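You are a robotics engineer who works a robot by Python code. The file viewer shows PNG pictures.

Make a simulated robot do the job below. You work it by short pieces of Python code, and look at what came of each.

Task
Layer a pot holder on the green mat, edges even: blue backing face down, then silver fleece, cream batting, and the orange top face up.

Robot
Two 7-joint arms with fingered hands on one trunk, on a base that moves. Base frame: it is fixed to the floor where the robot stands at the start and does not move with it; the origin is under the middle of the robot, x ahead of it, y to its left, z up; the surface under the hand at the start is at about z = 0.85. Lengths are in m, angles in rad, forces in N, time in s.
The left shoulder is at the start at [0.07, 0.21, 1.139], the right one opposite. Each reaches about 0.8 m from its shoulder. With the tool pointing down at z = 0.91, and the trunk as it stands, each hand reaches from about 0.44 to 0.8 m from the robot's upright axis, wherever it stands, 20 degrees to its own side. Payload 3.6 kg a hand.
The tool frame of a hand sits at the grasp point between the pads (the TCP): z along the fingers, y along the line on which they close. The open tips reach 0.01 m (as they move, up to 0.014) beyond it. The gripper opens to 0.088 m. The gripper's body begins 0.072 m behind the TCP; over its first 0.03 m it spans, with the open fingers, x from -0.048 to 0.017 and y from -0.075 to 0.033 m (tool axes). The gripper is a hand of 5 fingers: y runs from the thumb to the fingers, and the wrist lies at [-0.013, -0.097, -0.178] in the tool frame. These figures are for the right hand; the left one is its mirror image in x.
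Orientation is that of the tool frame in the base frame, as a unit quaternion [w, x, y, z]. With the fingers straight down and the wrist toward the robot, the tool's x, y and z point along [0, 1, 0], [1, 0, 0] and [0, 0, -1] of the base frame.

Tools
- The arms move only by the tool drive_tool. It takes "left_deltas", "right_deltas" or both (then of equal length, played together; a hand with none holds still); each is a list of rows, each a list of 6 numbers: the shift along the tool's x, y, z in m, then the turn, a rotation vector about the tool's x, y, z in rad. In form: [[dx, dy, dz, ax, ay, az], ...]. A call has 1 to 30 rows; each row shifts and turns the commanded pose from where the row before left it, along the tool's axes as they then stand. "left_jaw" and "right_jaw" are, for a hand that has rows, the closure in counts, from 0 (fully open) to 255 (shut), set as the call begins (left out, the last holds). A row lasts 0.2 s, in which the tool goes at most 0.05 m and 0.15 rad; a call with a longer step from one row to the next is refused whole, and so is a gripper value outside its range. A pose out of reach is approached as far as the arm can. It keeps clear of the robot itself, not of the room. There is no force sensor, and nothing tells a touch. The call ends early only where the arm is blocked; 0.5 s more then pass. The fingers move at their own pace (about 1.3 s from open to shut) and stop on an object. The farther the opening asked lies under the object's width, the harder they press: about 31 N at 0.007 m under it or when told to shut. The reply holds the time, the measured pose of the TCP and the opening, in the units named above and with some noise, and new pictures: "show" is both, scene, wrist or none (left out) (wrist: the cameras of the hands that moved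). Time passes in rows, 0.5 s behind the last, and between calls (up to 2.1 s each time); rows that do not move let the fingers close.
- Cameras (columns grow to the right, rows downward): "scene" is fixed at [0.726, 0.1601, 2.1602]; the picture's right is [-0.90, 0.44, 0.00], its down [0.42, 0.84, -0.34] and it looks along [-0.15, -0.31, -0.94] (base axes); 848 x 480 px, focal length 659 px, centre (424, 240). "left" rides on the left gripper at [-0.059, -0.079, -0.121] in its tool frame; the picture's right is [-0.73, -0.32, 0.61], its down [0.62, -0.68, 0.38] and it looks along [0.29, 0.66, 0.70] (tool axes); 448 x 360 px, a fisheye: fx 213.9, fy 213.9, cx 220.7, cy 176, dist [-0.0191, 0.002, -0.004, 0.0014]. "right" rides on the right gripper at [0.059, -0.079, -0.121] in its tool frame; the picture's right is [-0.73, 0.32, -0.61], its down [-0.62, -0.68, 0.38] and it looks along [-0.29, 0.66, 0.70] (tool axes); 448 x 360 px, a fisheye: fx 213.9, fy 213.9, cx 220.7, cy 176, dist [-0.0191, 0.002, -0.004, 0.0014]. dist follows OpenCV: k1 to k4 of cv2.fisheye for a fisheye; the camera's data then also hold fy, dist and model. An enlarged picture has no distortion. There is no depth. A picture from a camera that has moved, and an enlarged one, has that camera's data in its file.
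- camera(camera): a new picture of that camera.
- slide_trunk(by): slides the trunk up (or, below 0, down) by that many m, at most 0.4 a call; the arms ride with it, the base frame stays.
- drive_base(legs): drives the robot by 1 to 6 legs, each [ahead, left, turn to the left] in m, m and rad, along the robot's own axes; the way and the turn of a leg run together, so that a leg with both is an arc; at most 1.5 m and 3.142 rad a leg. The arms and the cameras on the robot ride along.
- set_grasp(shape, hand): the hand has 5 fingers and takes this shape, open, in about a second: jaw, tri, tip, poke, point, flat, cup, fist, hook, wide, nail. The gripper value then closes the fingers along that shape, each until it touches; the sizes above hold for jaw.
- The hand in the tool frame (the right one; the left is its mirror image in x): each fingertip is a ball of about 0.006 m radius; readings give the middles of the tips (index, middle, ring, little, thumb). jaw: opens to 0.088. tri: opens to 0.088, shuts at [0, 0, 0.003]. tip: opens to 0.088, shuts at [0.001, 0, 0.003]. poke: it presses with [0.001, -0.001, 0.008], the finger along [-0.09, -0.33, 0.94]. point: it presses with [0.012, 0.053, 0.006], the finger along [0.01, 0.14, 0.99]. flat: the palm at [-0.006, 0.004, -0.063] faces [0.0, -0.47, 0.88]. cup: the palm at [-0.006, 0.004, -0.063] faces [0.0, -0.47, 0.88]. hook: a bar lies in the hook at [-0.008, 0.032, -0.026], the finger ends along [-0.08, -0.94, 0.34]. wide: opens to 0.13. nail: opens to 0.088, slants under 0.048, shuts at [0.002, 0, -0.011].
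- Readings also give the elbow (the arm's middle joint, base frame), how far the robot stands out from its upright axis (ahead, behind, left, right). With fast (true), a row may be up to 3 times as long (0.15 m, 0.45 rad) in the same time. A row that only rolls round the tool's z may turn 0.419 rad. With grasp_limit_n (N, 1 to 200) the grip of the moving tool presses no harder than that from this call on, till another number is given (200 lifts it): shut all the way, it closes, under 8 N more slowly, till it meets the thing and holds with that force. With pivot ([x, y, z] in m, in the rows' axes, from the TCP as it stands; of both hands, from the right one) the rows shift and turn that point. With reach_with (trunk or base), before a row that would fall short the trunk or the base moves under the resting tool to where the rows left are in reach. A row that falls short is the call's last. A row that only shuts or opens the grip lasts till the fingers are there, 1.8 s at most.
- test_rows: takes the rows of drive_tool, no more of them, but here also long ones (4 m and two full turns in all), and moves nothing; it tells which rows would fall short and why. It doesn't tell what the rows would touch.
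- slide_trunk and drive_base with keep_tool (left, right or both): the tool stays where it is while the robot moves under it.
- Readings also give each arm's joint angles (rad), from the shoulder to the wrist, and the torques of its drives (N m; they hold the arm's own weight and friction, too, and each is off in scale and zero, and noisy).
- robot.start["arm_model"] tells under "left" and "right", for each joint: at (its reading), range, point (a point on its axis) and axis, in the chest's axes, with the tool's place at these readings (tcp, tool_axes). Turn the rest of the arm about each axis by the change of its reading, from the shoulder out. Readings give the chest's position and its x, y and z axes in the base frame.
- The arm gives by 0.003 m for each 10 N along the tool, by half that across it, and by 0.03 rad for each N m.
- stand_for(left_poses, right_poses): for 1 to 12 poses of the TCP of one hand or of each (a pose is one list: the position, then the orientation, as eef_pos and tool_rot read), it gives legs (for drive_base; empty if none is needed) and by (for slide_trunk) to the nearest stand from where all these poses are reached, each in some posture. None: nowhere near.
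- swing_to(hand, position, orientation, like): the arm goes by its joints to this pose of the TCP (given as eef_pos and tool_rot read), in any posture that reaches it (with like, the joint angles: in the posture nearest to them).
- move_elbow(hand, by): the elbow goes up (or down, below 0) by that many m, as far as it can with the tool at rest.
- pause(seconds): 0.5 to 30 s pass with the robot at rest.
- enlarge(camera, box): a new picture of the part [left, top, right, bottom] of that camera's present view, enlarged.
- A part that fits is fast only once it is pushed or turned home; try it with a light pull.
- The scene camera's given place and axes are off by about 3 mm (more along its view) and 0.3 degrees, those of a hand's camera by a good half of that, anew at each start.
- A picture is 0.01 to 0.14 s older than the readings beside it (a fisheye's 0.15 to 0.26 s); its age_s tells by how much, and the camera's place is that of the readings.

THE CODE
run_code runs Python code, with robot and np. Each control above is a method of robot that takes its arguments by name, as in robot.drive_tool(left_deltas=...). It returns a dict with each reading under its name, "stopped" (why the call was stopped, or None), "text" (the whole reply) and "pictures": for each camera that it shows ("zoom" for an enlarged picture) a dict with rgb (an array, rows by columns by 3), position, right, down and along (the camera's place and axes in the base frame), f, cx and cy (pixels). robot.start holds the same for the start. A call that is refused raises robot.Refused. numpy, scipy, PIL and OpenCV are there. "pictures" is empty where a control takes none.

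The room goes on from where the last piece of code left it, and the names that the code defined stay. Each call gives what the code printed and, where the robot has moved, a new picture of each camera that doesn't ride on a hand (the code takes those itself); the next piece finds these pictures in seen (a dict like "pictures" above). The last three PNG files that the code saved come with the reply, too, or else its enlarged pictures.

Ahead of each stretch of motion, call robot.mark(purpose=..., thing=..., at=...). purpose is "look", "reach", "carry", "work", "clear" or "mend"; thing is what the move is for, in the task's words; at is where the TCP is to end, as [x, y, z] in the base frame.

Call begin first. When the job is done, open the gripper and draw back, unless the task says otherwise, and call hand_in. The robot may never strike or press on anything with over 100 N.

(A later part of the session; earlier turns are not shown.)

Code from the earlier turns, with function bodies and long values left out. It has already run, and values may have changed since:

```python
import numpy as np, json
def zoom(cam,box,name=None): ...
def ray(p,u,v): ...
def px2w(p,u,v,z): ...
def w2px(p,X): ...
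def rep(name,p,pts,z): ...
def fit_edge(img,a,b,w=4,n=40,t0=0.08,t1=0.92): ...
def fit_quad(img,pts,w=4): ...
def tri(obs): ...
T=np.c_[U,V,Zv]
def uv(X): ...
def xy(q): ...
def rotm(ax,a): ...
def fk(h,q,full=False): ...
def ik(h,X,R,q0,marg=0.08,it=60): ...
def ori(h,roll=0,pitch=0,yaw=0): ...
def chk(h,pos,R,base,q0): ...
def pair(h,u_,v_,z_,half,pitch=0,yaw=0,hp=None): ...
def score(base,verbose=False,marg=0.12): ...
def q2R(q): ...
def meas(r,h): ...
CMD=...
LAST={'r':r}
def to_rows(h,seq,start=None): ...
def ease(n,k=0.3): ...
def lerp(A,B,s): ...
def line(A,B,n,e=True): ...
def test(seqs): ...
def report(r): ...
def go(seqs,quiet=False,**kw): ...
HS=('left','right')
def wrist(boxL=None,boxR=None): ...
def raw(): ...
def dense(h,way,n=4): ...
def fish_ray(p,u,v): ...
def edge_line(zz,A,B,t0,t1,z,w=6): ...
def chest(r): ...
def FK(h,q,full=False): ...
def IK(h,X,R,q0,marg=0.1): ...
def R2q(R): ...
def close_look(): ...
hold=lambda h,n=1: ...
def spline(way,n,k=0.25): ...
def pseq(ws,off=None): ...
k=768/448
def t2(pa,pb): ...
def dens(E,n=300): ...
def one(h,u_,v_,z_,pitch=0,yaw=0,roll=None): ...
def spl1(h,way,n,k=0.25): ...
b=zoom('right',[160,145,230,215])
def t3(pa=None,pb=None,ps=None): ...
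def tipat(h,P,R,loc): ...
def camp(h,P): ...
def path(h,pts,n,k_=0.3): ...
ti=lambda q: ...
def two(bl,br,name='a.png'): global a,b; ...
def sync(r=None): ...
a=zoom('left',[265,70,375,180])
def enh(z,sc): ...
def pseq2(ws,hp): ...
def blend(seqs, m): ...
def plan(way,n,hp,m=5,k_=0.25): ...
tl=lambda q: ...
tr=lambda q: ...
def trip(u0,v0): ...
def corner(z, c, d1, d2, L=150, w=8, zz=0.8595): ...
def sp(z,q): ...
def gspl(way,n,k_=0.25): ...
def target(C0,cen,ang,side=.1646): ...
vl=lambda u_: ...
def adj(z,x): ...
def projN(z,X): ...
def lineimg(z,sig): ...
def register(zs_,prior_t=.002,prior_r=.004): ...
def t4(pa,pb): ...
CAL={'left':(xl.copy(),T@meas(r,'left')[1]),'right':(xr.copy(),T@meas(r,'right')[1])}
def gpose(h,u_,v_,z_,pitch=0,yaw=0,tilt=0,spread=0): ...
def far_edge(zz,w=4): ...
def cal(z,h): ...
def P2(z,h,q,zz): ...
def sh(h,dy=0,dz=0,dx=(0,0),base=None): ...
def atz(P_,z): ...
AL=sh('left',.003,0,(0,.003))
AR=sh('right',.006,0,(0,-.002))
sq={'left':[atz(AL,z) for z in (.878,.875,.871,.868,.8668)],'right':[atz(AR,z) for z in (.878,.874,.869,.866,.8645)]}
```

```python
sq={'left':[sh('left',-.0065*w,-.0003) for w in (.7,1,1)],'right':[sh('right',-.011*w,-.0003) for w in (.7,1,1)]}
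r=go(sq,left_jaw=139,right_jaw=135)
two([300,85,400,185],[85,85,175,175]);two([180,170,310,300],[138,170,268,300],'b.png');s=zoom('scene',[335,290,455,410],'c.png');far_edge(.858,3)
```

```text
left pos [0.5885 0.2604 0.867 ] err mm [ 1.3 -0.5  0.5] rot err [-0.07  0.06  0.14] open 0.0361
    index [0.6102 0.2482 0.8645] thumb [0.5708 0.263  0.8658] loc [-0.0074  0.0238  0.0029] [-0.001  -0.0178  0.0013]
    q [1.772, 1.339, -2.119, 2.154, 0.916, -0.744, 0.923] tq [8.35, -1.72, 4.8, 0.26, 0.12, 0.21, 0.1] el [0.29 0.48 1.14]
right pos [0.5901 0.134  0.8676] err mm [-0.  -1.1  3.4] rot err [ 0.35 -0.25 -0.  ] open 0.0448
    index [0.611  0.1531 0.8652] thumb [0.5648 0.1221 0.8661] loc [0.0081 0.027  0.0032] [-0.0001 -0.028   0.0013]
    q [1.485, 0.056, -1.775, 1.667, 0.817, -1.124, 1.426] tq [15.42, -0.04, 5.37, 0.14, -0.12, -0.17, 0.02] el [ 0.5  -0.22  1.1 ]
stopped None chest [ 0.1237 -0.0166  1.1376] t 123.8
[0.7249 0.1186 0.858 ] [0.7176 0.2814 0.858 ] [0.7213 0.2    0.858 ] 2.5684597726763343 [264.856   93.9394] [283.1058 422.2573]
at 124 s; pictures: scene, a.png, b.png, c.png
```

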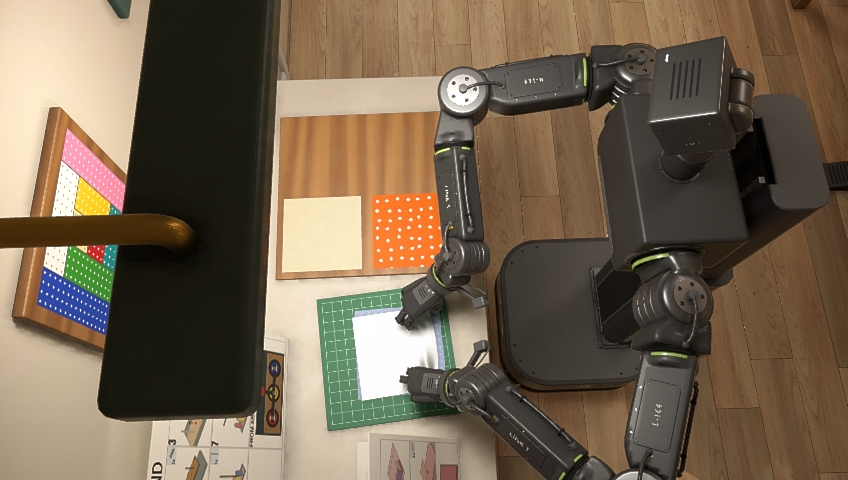

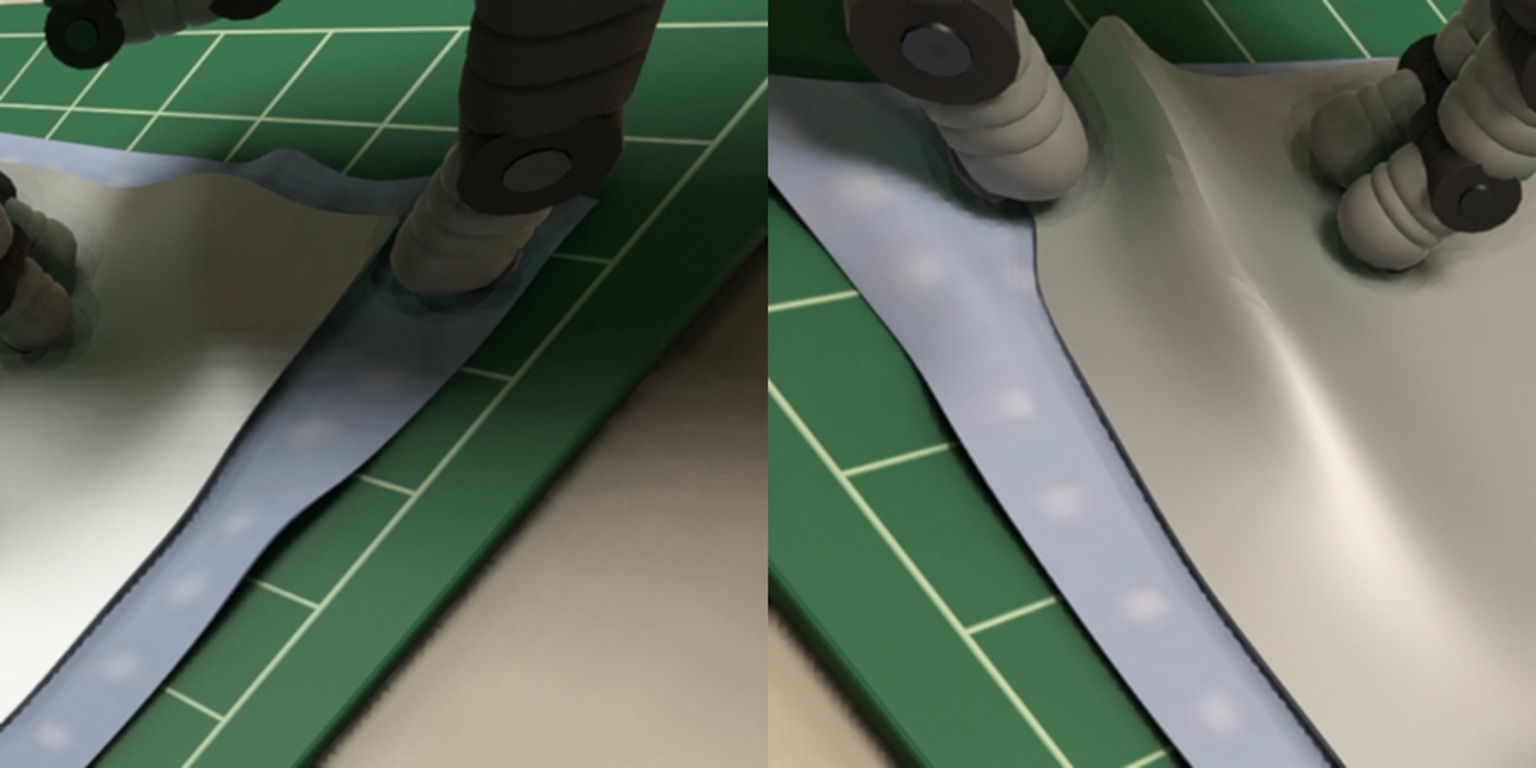

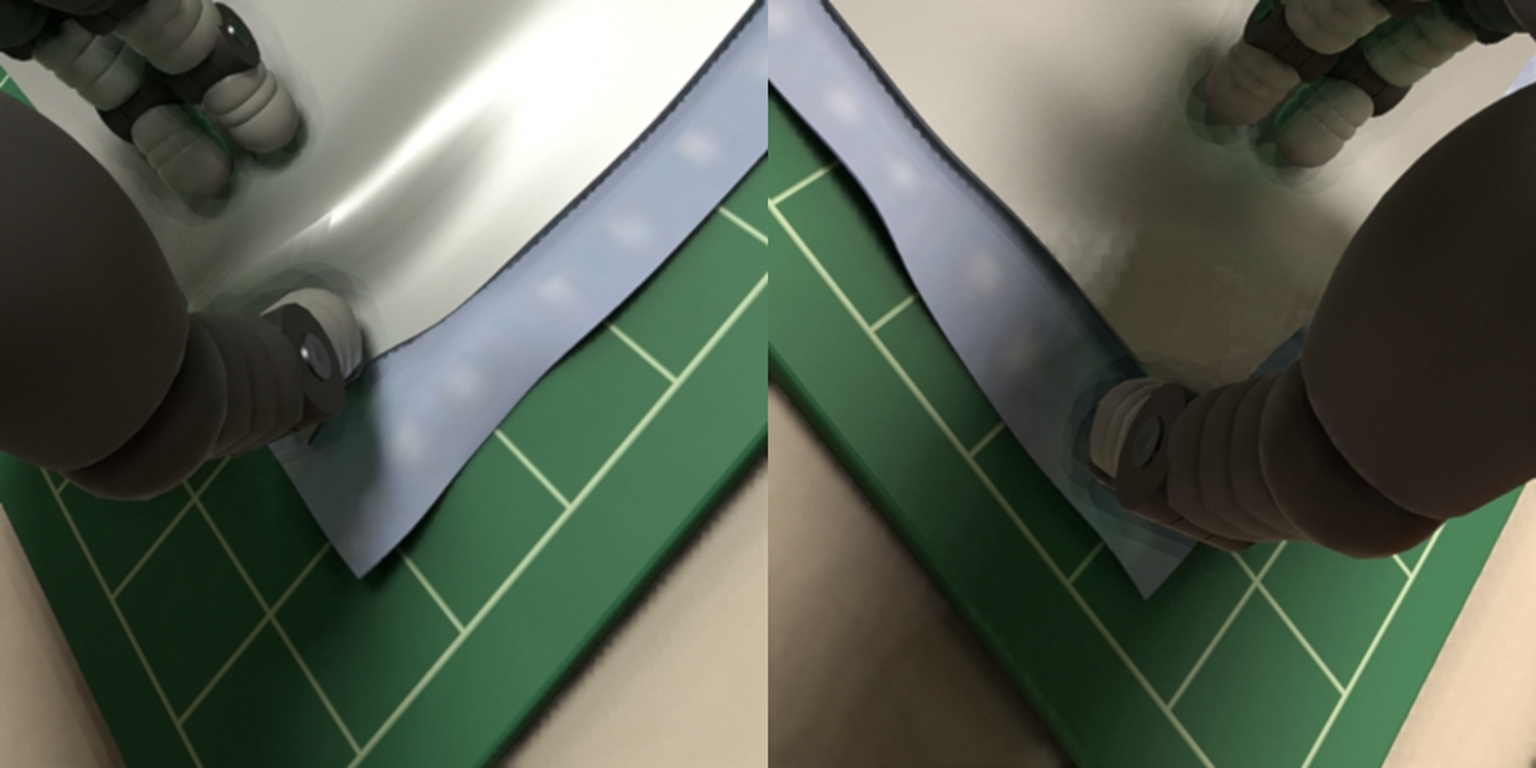

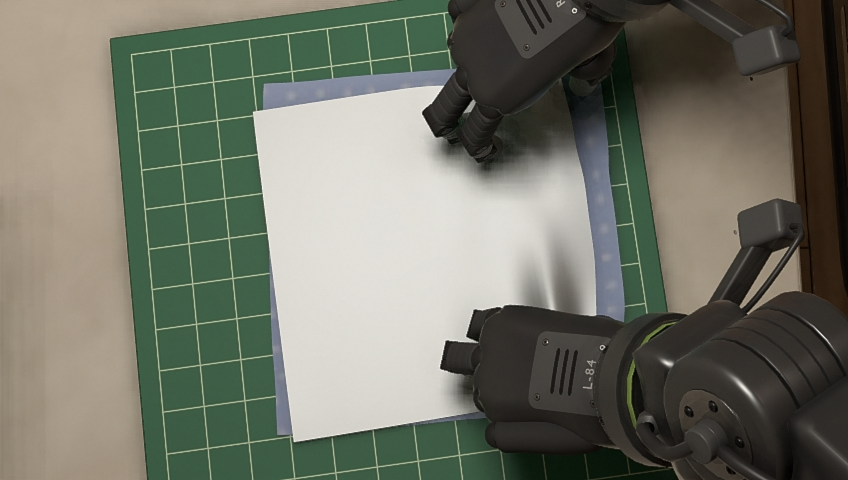

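```python
print(CMD)
print({k:v for k,v in LAST['r'].items() if k not in ('text','pictures')})
s=zoom('scene',[335,290,455,410],'s.png')
```

```text
{'left': [array([0.5872, 0.2609, 0.8665]), array([[ 0.2034,  0.979 , -0.0107],
       [ 0.9777, -0.2037, -0.0512],
       [-0.0523, -0.    , -0.9986]])], 'right': [array([0.5902, 0.1351, 0.8642]), array([[-0.4255,  0.9045, -0.0298],
       [ 0.9023,  0.4265,  0.0631],
       [ 0.0698, -0.    , -0.9976]])]}
{'stopped': None, 'clock': 123.8, 'left_eef_pos': [0.6435, 0.0017, 0.867], 'left_tool_rot': [0.012, 0.888, 0.459, -0.024], 'left_opening': 0.0361, 'left_shape': 'tri', 'left_fingertips': [[-0.0074, 0.0238, 0.0029], [0.0069, 0.025, 0.0016], [0.0208, -0.0062, -0.0476], [0.0306, -0.0066, -0.0528], [-0.001, -0.0178, 0.0013]], 'left_joint angles': [1.772, 1.339, -2.119, 2.154, 0.916, -0.744, 0.923], 'left_joint torques': [8.35, -1.72, 4.8, 0.26, 0.12, 0.21, 0.1], 'left_elbow': [0.4603, 0.3231, 1.1422], 'right_eef_pos': [0.5942, -0.1147, 0.8676], 'right_tool_rot': [-0.024, 0.697, 0.716, 0.028], 'right_opening': 0.0448, 'right_shape': 'tri', 'right_fingertips': [[0.0081, 0.027, 0.0032], [-0.007, 0.0308, 0.0028], [-0.0209, -0.0061, -0.0457], [-0.0308, -0.0066, -0.0522], [-0.0001, -0.028, 0.0013]], 'right_joint angles': [1.485, 0.056, -1.775, 1.667, 0.817, -1.124, 1.426], 'right_joint torques': [15.42, -0.04, 5.37, 0.14, -0.12, -0.17, 0.02], 'right_elbow': [0.3672, -0.4022, 1.1023], "left joints allow a turn about the tool's z of": [0.349, -2.094], "right joints allow a turn about the tool's z of": [1.047, -2.094], 'trunk travel left (down, up)': [-0.675, 0.265], 'robot x, y, heading': [0.1013, -0.0667, -0.416], 'stands out': [0.527, 0.267, 0.575, 0.269], 'chest position': [0.1066, -0.065, 1.1376], 'chest axes': [[0.9145, -0.4045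, -0.0022], [0.4045, 0.9145, -0.0013], [0.0025, 0.0003, 1.0]]}
at 124 s; pictures: s.png
```

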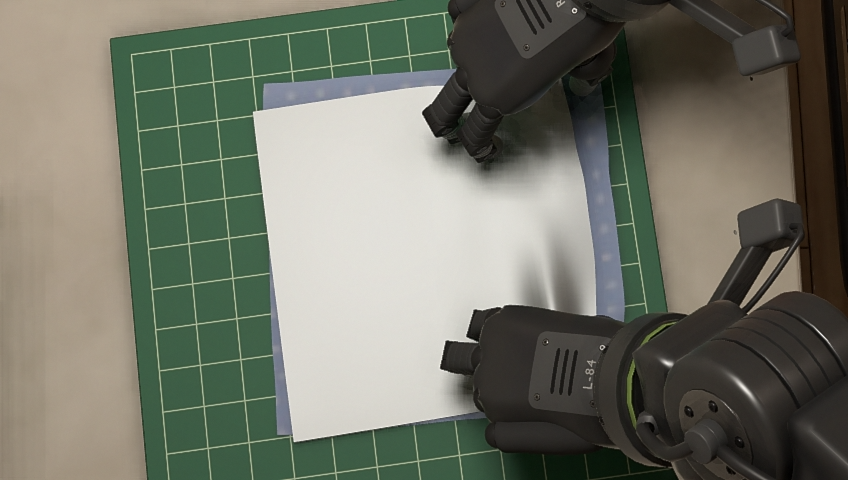

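```python
for nm,p,zz in [('sFR',(253,111),.858),('sFL',(294,441),.858),('bFR',(263,83),.856),('bFL',(277,434),.856),('s r edge',(430,86),.858),('s l edge',(478,413),.858),('s near',(572,115),.858),('s near2',(596,262),.858),('s near3',(596,312),.858),('b near',(608,130),.856),('b near2',(624,312),.856)]:
    print(nm,np.round(px2w(s,p[0],p[1],zz),4), np.round(uv(px2w(s,p[0],p[1],zz)),4))
two([100,60,448,360],[0,60,348,360],'a.png')
```

```text
sFR [ 0.7204 -0.1777  0.858 ] [0.731  0.1271 0.858 ]
sFL [ 0.7692 -0.0206  0.858 ] [0.7125 0.2905 0.858 ]
bFR [ 0.7099 -0.1892  0.856 ] [0.726  0.1124 0.856 ]
bFL [ 0.7752 -0.0275  0.856 ] [0.7208 0.2866 0.856 ]
s r edge [ 0.6349 -0.1498  0.858 ] [0.6415 0.1182 0.858 ]
s l edge [0.6838 0.0068 0.858 ] [0.6233 0.2813 0.858 ]
s near [ 0.5772 -0.1047  0.858 ] [0.5706 0.1364 0.858 ]
s near2 [ 0.5997 -0.0332  0.858 ] [0.5624 0.2108 0.858 ]
s near3 [ 0.6107 -0.0113  0.858 ] [0.5637 0.2353 0.858 ]
b near [ 0.5642 -0.0902  0.856 ] [0.5528 0.1444 0.856 ]
b near2 [ 0.5982 -0.0055  0.856 ] [0.5499 0.2356 0.856 ]
at 124 s; pictures: a.png
```

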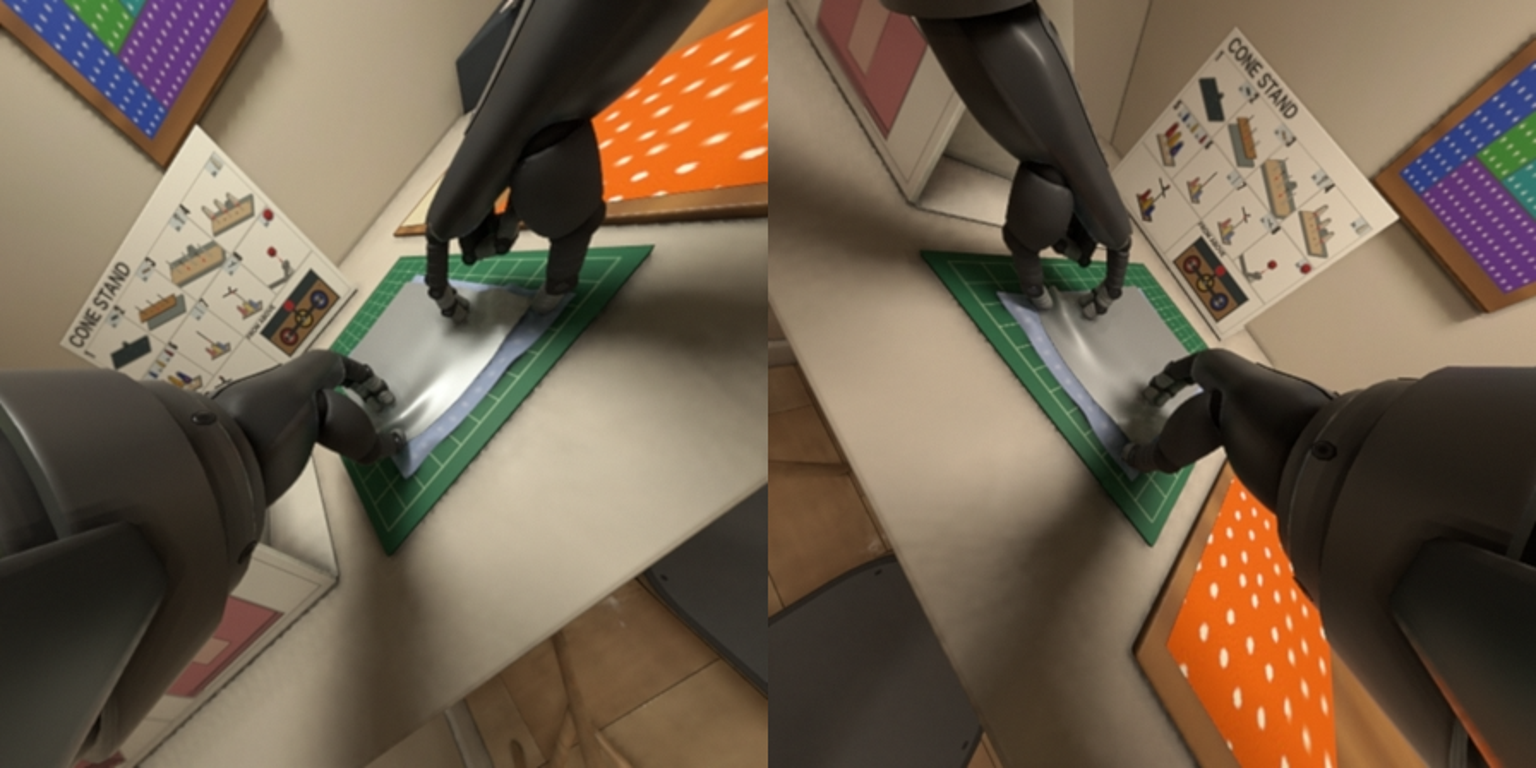

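```python
from PIL import Image
z1=zoom('right',[85,150,175,225]); z2=zoom('left',[255,200,345,275]); z3=zoom('left',[310,150,400,225]); z4=zoom('right',[135,195,225,270])
ims=[z1,z2,z3,z4]
print([i['rgb'].shape for i in ims])
A=np.vstack([np.hstack([z1['rgb'],z2['rgb']]),np.hstack([z3['rgb'],z4['rgb']])])
Image.fromarray(A.astype('uint8')).resize((A.shape[1]*3//2,A.shape[0]*3//2),Image.LANCZOS).save('a.png')
```

```text
[(448, 448, 3), (448, 448, 3), (448, 448, 3), (448, 448, 3)]
at 124 s; pictures: a.png
```

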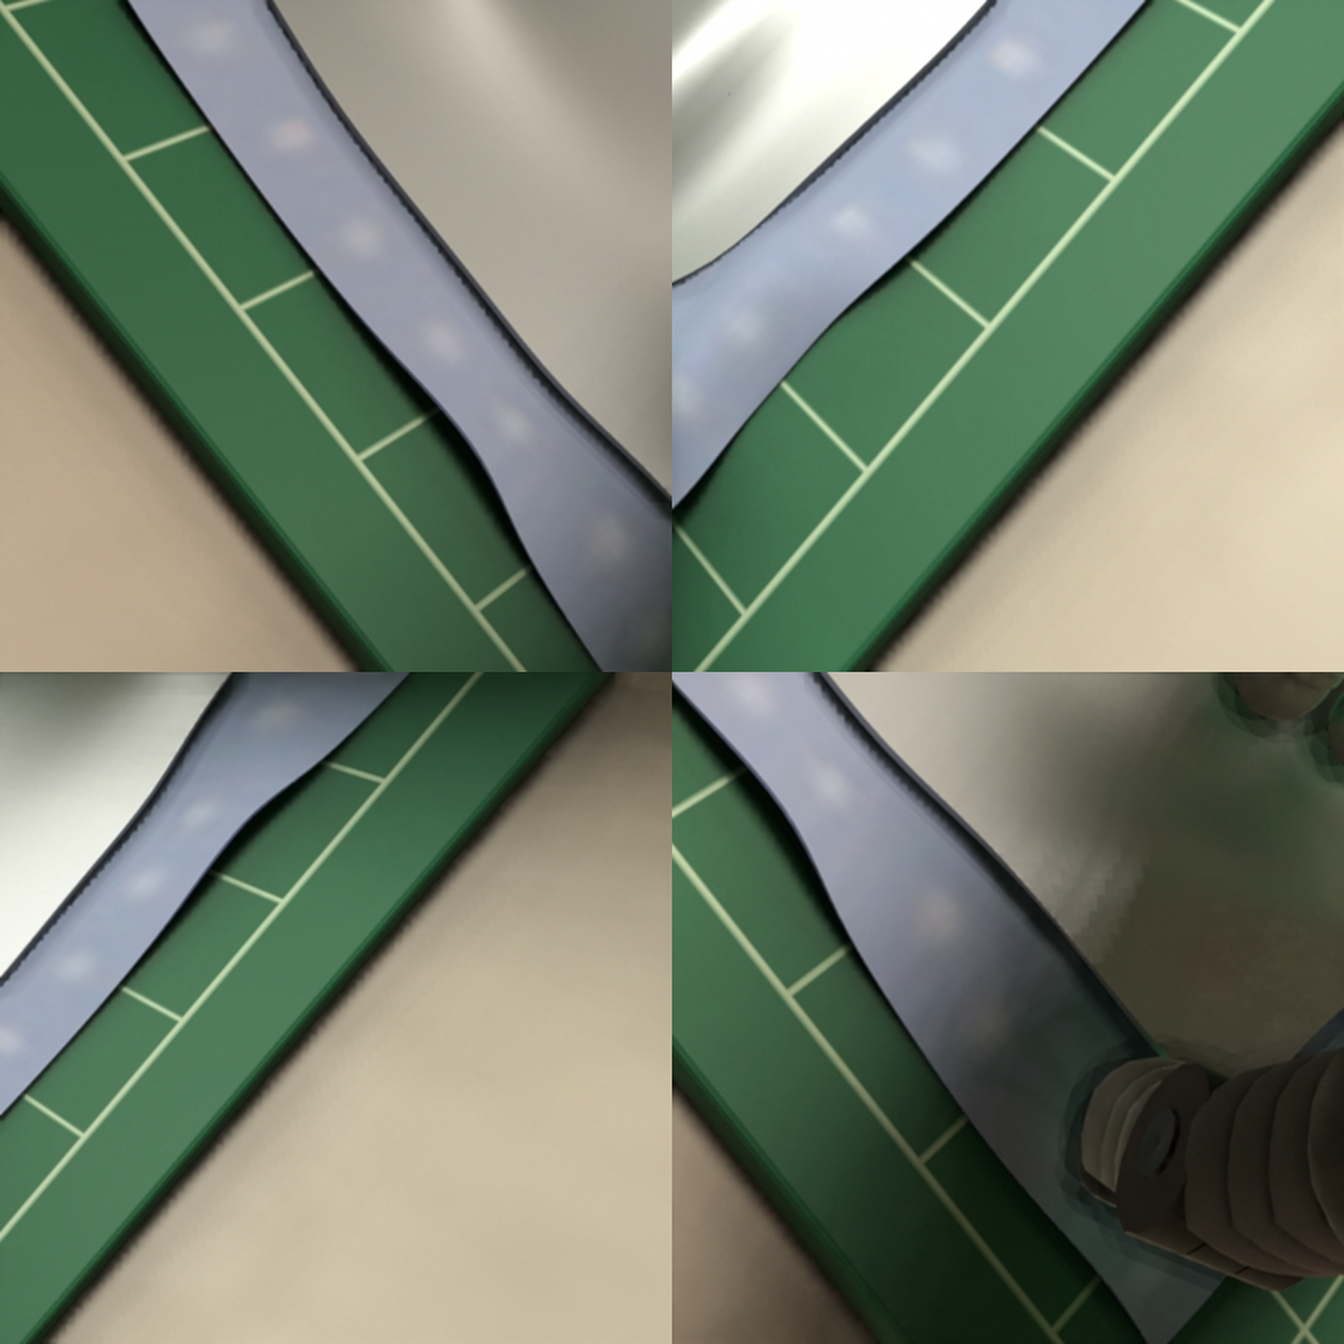

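```python
import cv2
def fproj(p,Xb):
    d=np.array(Xb)-np.array(p['position']); x,y,z=d@np.array(p['right']),d@np.array(p['down']),d@np.array(p['along'])
    r=np.hypot(x,y); th=np.arctan2(r,z); kk=[-0.0191,0.002,-0.004,0.0014]
    td=th*(1+kk[0]*th**2+kk[1]*th**4+kk[2]*th**6+kk[3]*th**8)
    return np.array([220.7+213.9*td*x/r,176+213.9*td*y/r])
def look(items,name='a.png',sc=1.5):
    out=[];rw={}
    for cam,P,half in items:
        if cam not in rw: rw[cam]=robot.camera(camera=cam)['pictures'][cam]
        c=fproj(rw[cam],xy(np.array(P,float)))
        c=np.clip(c,[half,half],[448-half,360-half])
        out.append(zoom(cam,[int(c[0]-half),int(c[1]-half),int(c[0]+half),int(c[1]+half)]))
    rows=[np.hstack([o['rgb'] for o in out[i:i+2]]) for i in range(0,len(out),2)]
    A=np.vstack(rows)
    Image.fromarray(A.astype('uint8')).resize((int(A.shape[1]*sc),int(A.shape[0]*sc)),Image.LANCZOS).save(name)
    return out
Z=look([('right',(.58,.265,.862),38),('left',(.58,.265,.862),45),('left',(.585,.125,.862),38),('right',(.585,.125,.862),45)])
```

```text
at 124 s; pictures: a.png
```

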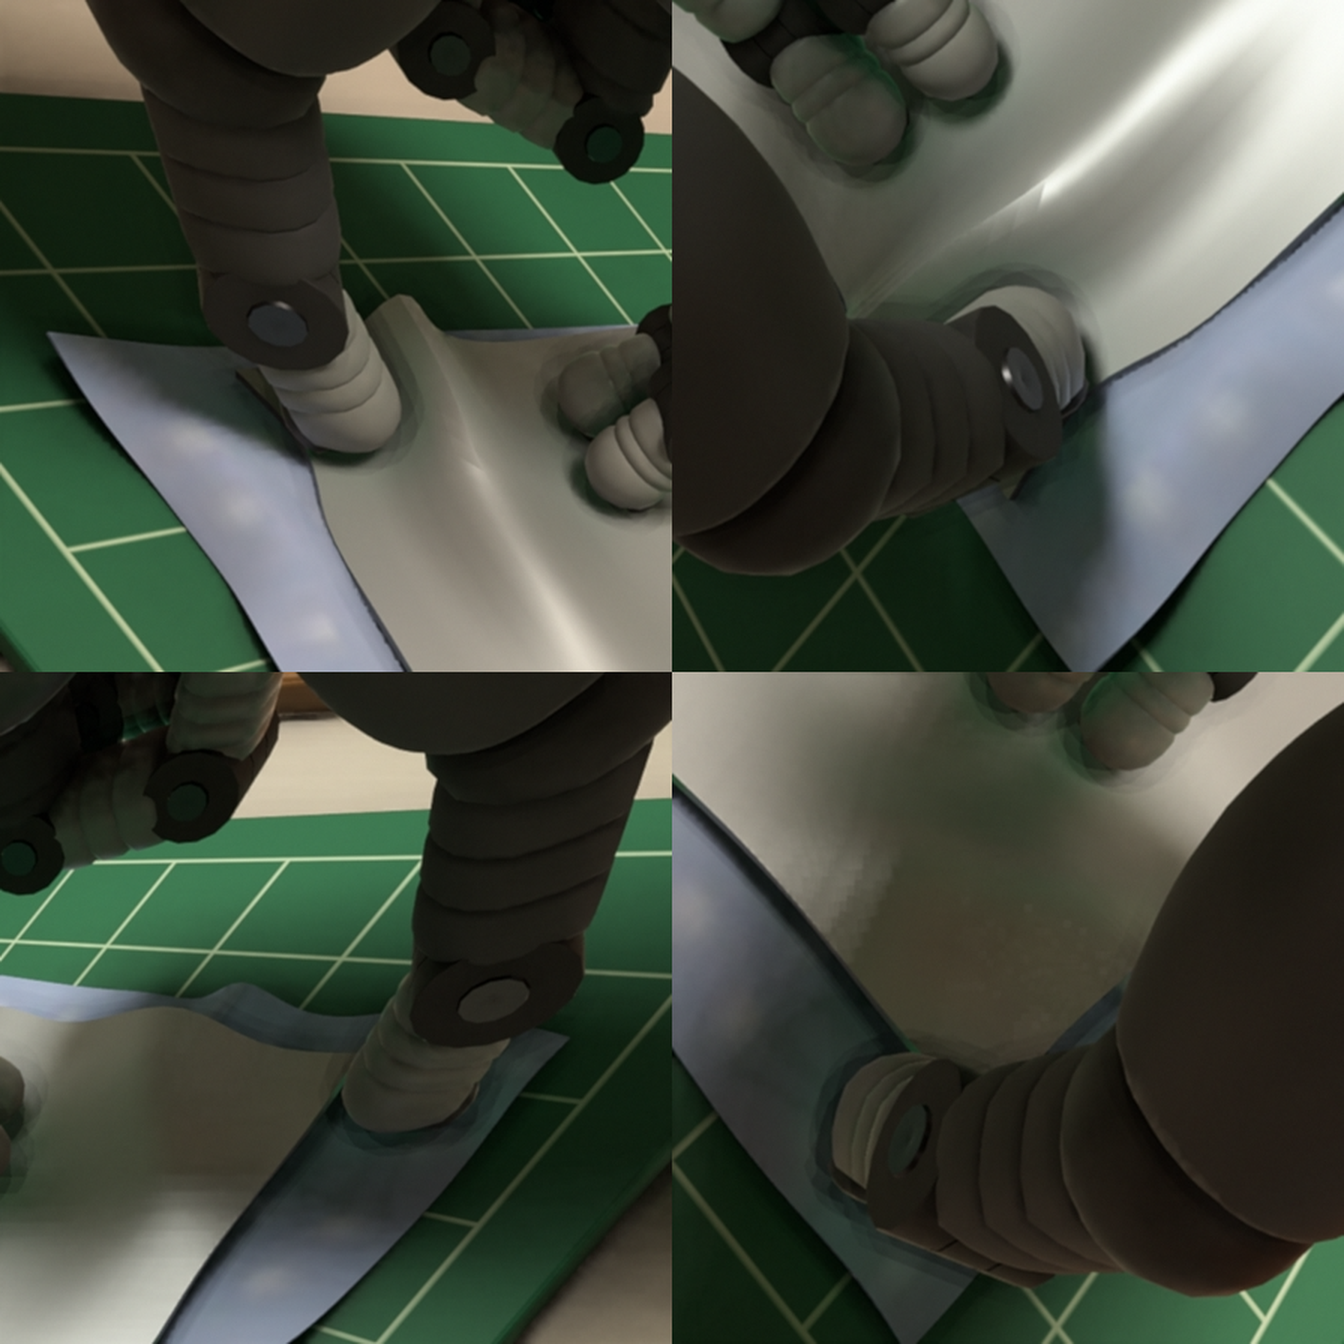

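```python
from scipy.spatial.transform import Rotation as Rot
def tips(r,h):
    X,R=meas(r,h)[:2]
    return np.array([X+R@np.array(t) for t in r[h+'_fingertips']])
r=LAST['r']
for h in HS: print(h,np.round(tips(r,h)[[0,1,4]],4))
def pit(R,deg):
    y=R[:,1].copy(); y[2]=0; y/=np.linalg.norm(y); ax=np.cross(y,[0,0,1.])
    return Rot.from_rotvec(ax*np.radians(deg)).as_matrix()@R
TH={h:np.array(r[h+'_fingertips'][4]) for h in HS}
RT={h:pit(CMD[h][1],6) for h in HS}
def thp(h,P,R=None):
    R=RT[h] if R is None else R
    return (np.array(P,float)-R@TH[h],R)
def thnow(h): return CMD[h][0]+CMD[h][1]@TH[h]
for h in HS:
    X,R=thp(h,thnow(h)); print(h,np.round(thnow(h),4),np.round([X+R@np.array(t) for t in r[h+'_fingertips'][:2]],4))
pl=thnow('left'); pr=thnow('right')
L=line(CMD['left'],thp('left',[pl[0]+.0005,pl[1],.8660]),3)
L+=line(L[-1],thp('left',[pl[0]+.0005,pl[1],.8628]),4)
Rr=line(CMD['right'],thp('right',[pr[0],pr[1],.8715],pit(CMD['right'][1],2)),2)
Rr+=line(Rr[-1],thp('right',[.580,.127,.8715]),3)
Rr+=line(Rr[-1],thp('right',[.580,.127,.8628]),2)
SEQ={'left':L,'right':Rr}
print(len(L),len(Rr)); print(test(SEQ))
```

```text
left [[0.6102 0.2482 0.8645]
 [0.6143 0.262  0.865 ]
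 [0.5708 0.263  0.8658]]
right [[0.611  0.1531 0.8652]
 [0.6209 0.141  0.8645]
 [0.5648 0.1221 0.8661]]
left [0.5696 0.2635 0.8653] [[0.6089 0.2487 0.8683]
 [0.6129 0.2625 0.869 ]]
right [0.5648 0.1231 0.8629] [[0.6109 0.154  0.8673]
 [0.6208 0.142  0.8671]]
7 7
every row is in reach
left fingertips at the last pose, as now bent (base frame): [[0.656, -0.015, 0.865], [0.665, -0.005, 0.864], [0.649, 0.028, 0.914], [0.653, 0.037, 0.919], [0.629, 0.011, 0.861]]
right fingertips at the last pose, as now bent (base frame): [[0.636, -0.108, 0.87], [0.638, -0.123, 0.868], [0.599, -0.141, 0.912], [0.597, -0.152, 0.918], [0.581, -0.117, 0.864]]
{'stopped': None, 'text': 'every row is in reach\nleft fingertips at the last pose, as now bent (base frame): [[0.656, -0.015, 0.865], [0.665, -0.005, 0.864], [0.649, 0.028, 0.914], [0.653, 0.037, 0.919], [0.629, 0.011, 0.861]]\nright fingertips at the last pose, as now bent (base frame): [[0.636, -0.108, 0.87], [0.638, -0.123, 0.868], [0.599, -0.141, 0.912], [0.597, -0.152, 0.918], [0.581, -0.117, 0.864]]', 'every row is in reach': '', 'left fingertips at the last pose, as now bent (base frame)': [[0.656, -0.015, 0.865], [0.665, -0.005, 0.864], [0.649, 0.028, 0.914], [0.653, 0.037, 0.919], [0.629, 0.011, 0.861]], 'right fingertips at the last pose, as now bent (base frame)': [[0.636, -0.108, 0.87], [0.638, -0.123, 0.868], [0.599, -0.141, 0.912], [0.597, -0.152, 0.918], [0.581, -0.117, 0.864]], 'pictures': {}}
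at 124 s; pictures: scene
```

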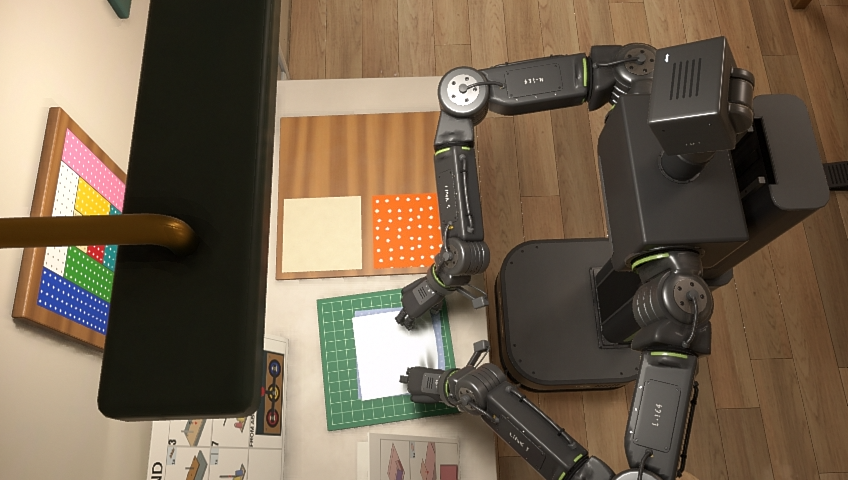

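```python
robot.mark(purpose='mend',thing='silver fleece',at=list(map(float,xy(SEQ['right'][-1][0]))))
go(SEQ)
r=LAST['r']
for h in HS: print(h,np.round(tips(r,h)[[0,1,4]],4))
s=zoom('scene',[335,290,455,410],'s.png')
Z=look([('right',(.58,.265,.862),38),('left',(.58,.265,.862),45),('left',(.585,.125,.862),38),('right',(.585,.125,.862),45)])
```

```text
left pos [0.5883 0.2599 0.8705] err mm [ 0.9 -1.   4.6] rot err [-0.12  0.17 -0.02] open 0.04
    index [0.6119 0.2479 0.8703] thumb [0.5637 0.2651 0.8652] loc [-0.0068  0.0254  0.0032] [ 0.0002 -0.0256  0.0027]
    q [1.724, 1.391, -2.105, 2.197, 0.74, -0.681, 1.023] tq [2.64, -1.18, 1.44, -0.04, 0.63, -0.19, -0.02] el [0.27 0.49 1.14]
right pos [0.603  0.1356 0.87  ] err mm [-2.1 -3.2  3. ] rot err [ 0.21 -0.15  0.13] open 0.0415
    index [0.6239 0.1547 0.8703] thumb [0.5792 0.1247 0.8649] loc [0.0081 0.027  0.0032] [ 0.0002 -0.0266  0.0022]
    q [1.468, 0.066, -1.784, 1.677, 0.679, -1.108, 1.478] tq [14.69, -1.09, 5.33, 0.05, -0.21, 0.01, -0.07] el [ 0.5  -0.22  1.1 ]
stopped None chest [ 0.1234 -0.0172  1.1378] t 126.4
left [[0.6119 0.2479 0.8703]
 [0.6159 0.2617 0.8694]
 [0.5637 0.2651 0.8652]]
right [[0.6239 0.1547 0.8703]
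 [0.6296 0.1412 0.8691]
 [0.5792 0.1247 0.8649]]
at 126 s; pictures: scene, s.png, a.png
```

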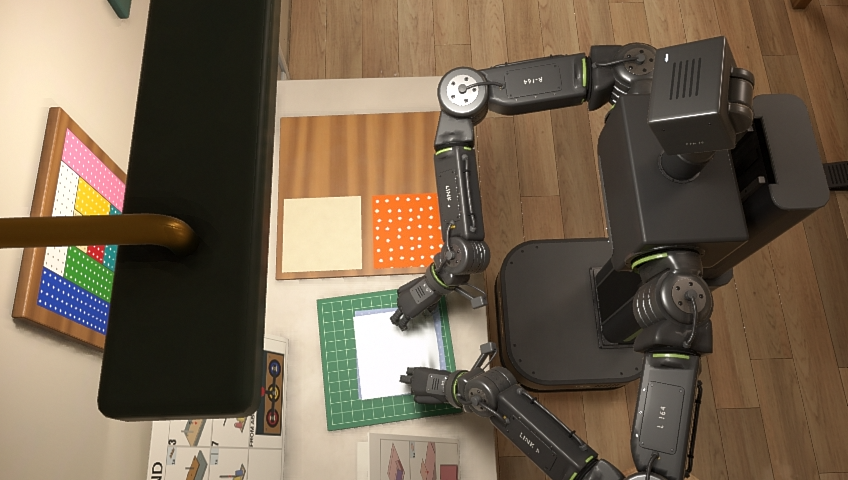

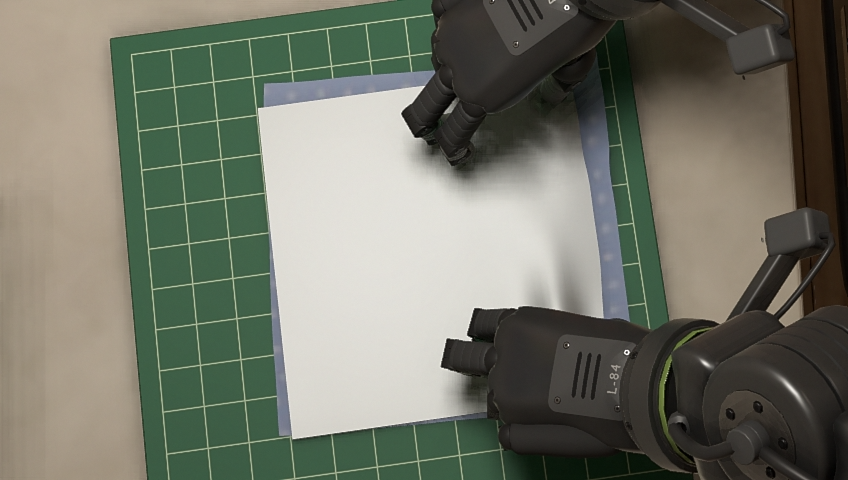

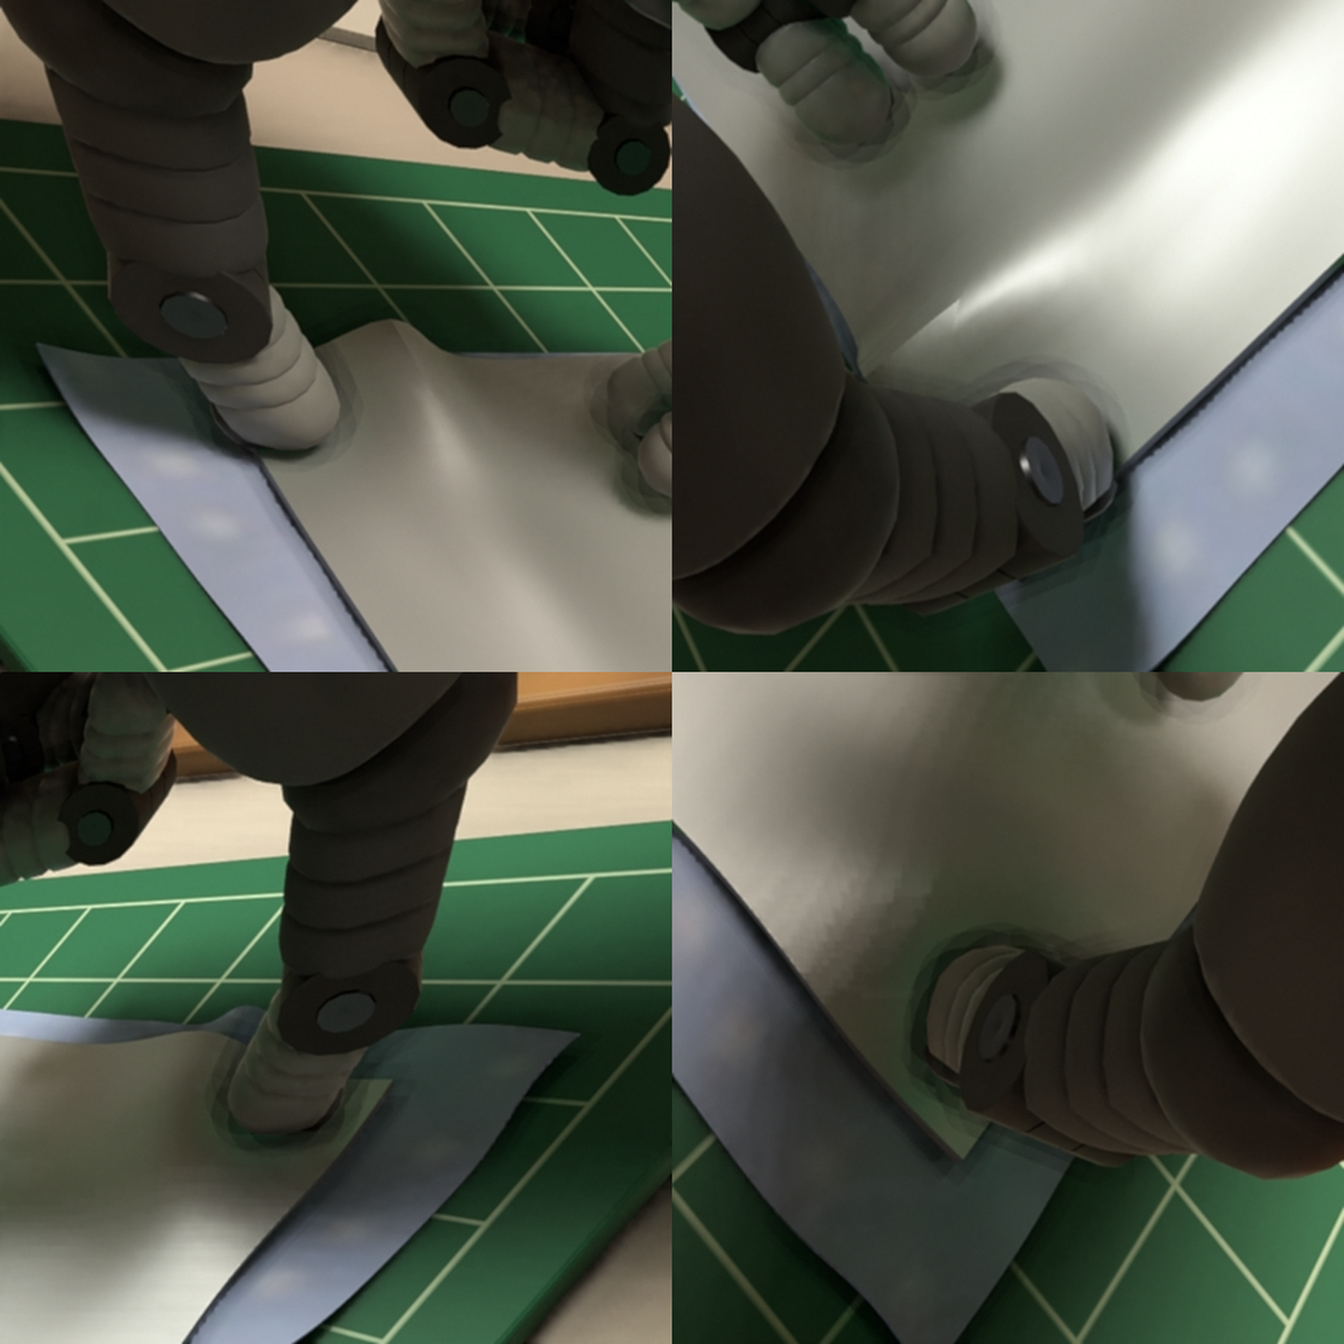

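```python
def S(p,zz=.858,z=None): return np.round(uv(px2w(s if z is None else z,p[0],p[1],zz)),4)
for nm,p,zz in [('sFR',(258,108),.858),('sFL',(293,438),.858),('bFR',(264,83),.856),('bFL',(278,435),.856),('s r edge',(430,85),.858),('s l edge',(485,413),.858),('s near',(577,110),.858),('s near2',(600,262),.858),('s near3',(602,315),.858),('b near',(608,130),.856),('b near2',(628,318),.856)]:
    print(nm,S(p,zz))
def Q(i,p,zz,sc=1.5):
    return np.round(uv(px2w(Z[i],p[0]/sc-448*(i%2),p[1]/sc-448*(i//2),zz)),4)
print('sNR',Q(2,(392,1080),.858),Q(3,(963,1157),.858))
print('bNR',Q(2,(579,1033),.856))
print('bNL',Q(0,(38,344),.858))
print('s near edge left', Q(0,(262,462),.858),Q(0,(385,660),.858),Q(1,(1130,465),.858),Q(1,(1340,260),.858))
print('b near edge left', Q(0,(130,490),.856),Q(0,(265,668),.856),Q(1,(1160,665),.856),Q(1,(1340,470),.856))
print('ridge', Q(0,(395,320),.868))
```

```text
sFR [0.7285 0.1257 0.858 ]
sFL [0.713  0.2891 0.858 ]
bFR [0.7255 0.1124 0.856 ]
bFL [0.7204 0.2871 0.856 ]
s r edge [0.6415 0.1177 0.858 ]
s l edge [0.6199 0.2814 0.858 ]
s near [0.568  0.1339 0.858 ]
s near2 [0.5604 0.2109 0.858 ]
s near3 [0.5608 0.2369 0.858 ]
b near [0.5528 0.1444 0.856 ]
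b near2 [0.5481 0.2386 0.856 ]
sNR [0.5706 0.119  0.858 ] [0.5696 0.1153 0.858 ]
bNR [0.557  0.1058 0.856 ]
bNL [0.5433 0.2782 0.858 ]
s near edge left [0.5584 0.2586 0.858 ] [0.5576 0.2257 0.858 ] [0.5588 0.2642 0.858 ] [0.5589 0.2356 0.858 ]
b near edge left [0.5439 0.2569 0.856 ] [0.5459 0.2289 0.856 ] [0.5439 0.2732 0.856 ] [0.5454 0.2489 0.856 ]
ridge [0.581  0.2745 0.868 ]
at 126 s; pictures: none, as the robot has not moved
```

```python
r=LAST['r']
SEQ={}
for h,d in (('left',(-.006,0)),('right',(-.010,-.006))):
    Xm=meas(r,h)[0]; R=CMD[h][1]
    A=(Xm+[0,0,-.0011],R); B=(Xm+[d[0],d[1],-.0011],R)
    SEQ[h]=[A]+line(A,B,5)
robot.mark(purpose='mend',thing='silver fleece',at=list(map(float,xy(SEQ['right'][-1][0]))))
go(SEQ)
r=LAST['r']
s=zoom('scene',[335,290,455,410],'s.png')
Z=look([('right',(.575,.265,.862),38),('left',(.575,.265,.862),45),('left',(.58,.12,.862),38),('right',(.58,.12,.862),45)])
```

```text
left pos [0.5826 0.2605 0.8697] err mm [0.3 0.6 0.3] rot err [-0.05  0.26 -0.02] open 0.0413
    index [0.6062 0.2485 0.8694] thumb [0.5561 0.2662 0.8639] loc [-0.0068  0.0254  0.0032] [ 0.0003 -0.0276  0.003 ]
    q [1.724, 1.407, -2.1, 2.22, 0.735, -0.695, 1.025] tq [7.06, -0.62, 5.01, 0.26, 0.0, 0.33, 0.13] el [0.27 0.49 1.14]
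right pos [0.5922 0.1286 0.8714] err mm [-0.8 -1.   2.5] rot err [ 0.21 -0.15  0.13] open 0.0415
    index [0.6132 0.1477 0.8717] thumb [0.5684 0.1177 0.8663] loc [0.0081 0.027  0.0032] [ 0.0002 -0.0266  0.0022]
    q [1.468, 0.098, -1.784, 1.752, 0.658, -1.141, 1.506] tq [16.49, -0.38, 6.78, 0.04, -0.46, 0.01, 0.0] el [ 0.5  -0.23  1.1 ]
stopped None chest [ 0.124  -0.0165  1.1376] t 128.1
at 128 s; pictures: scene, s.png, a.png
```

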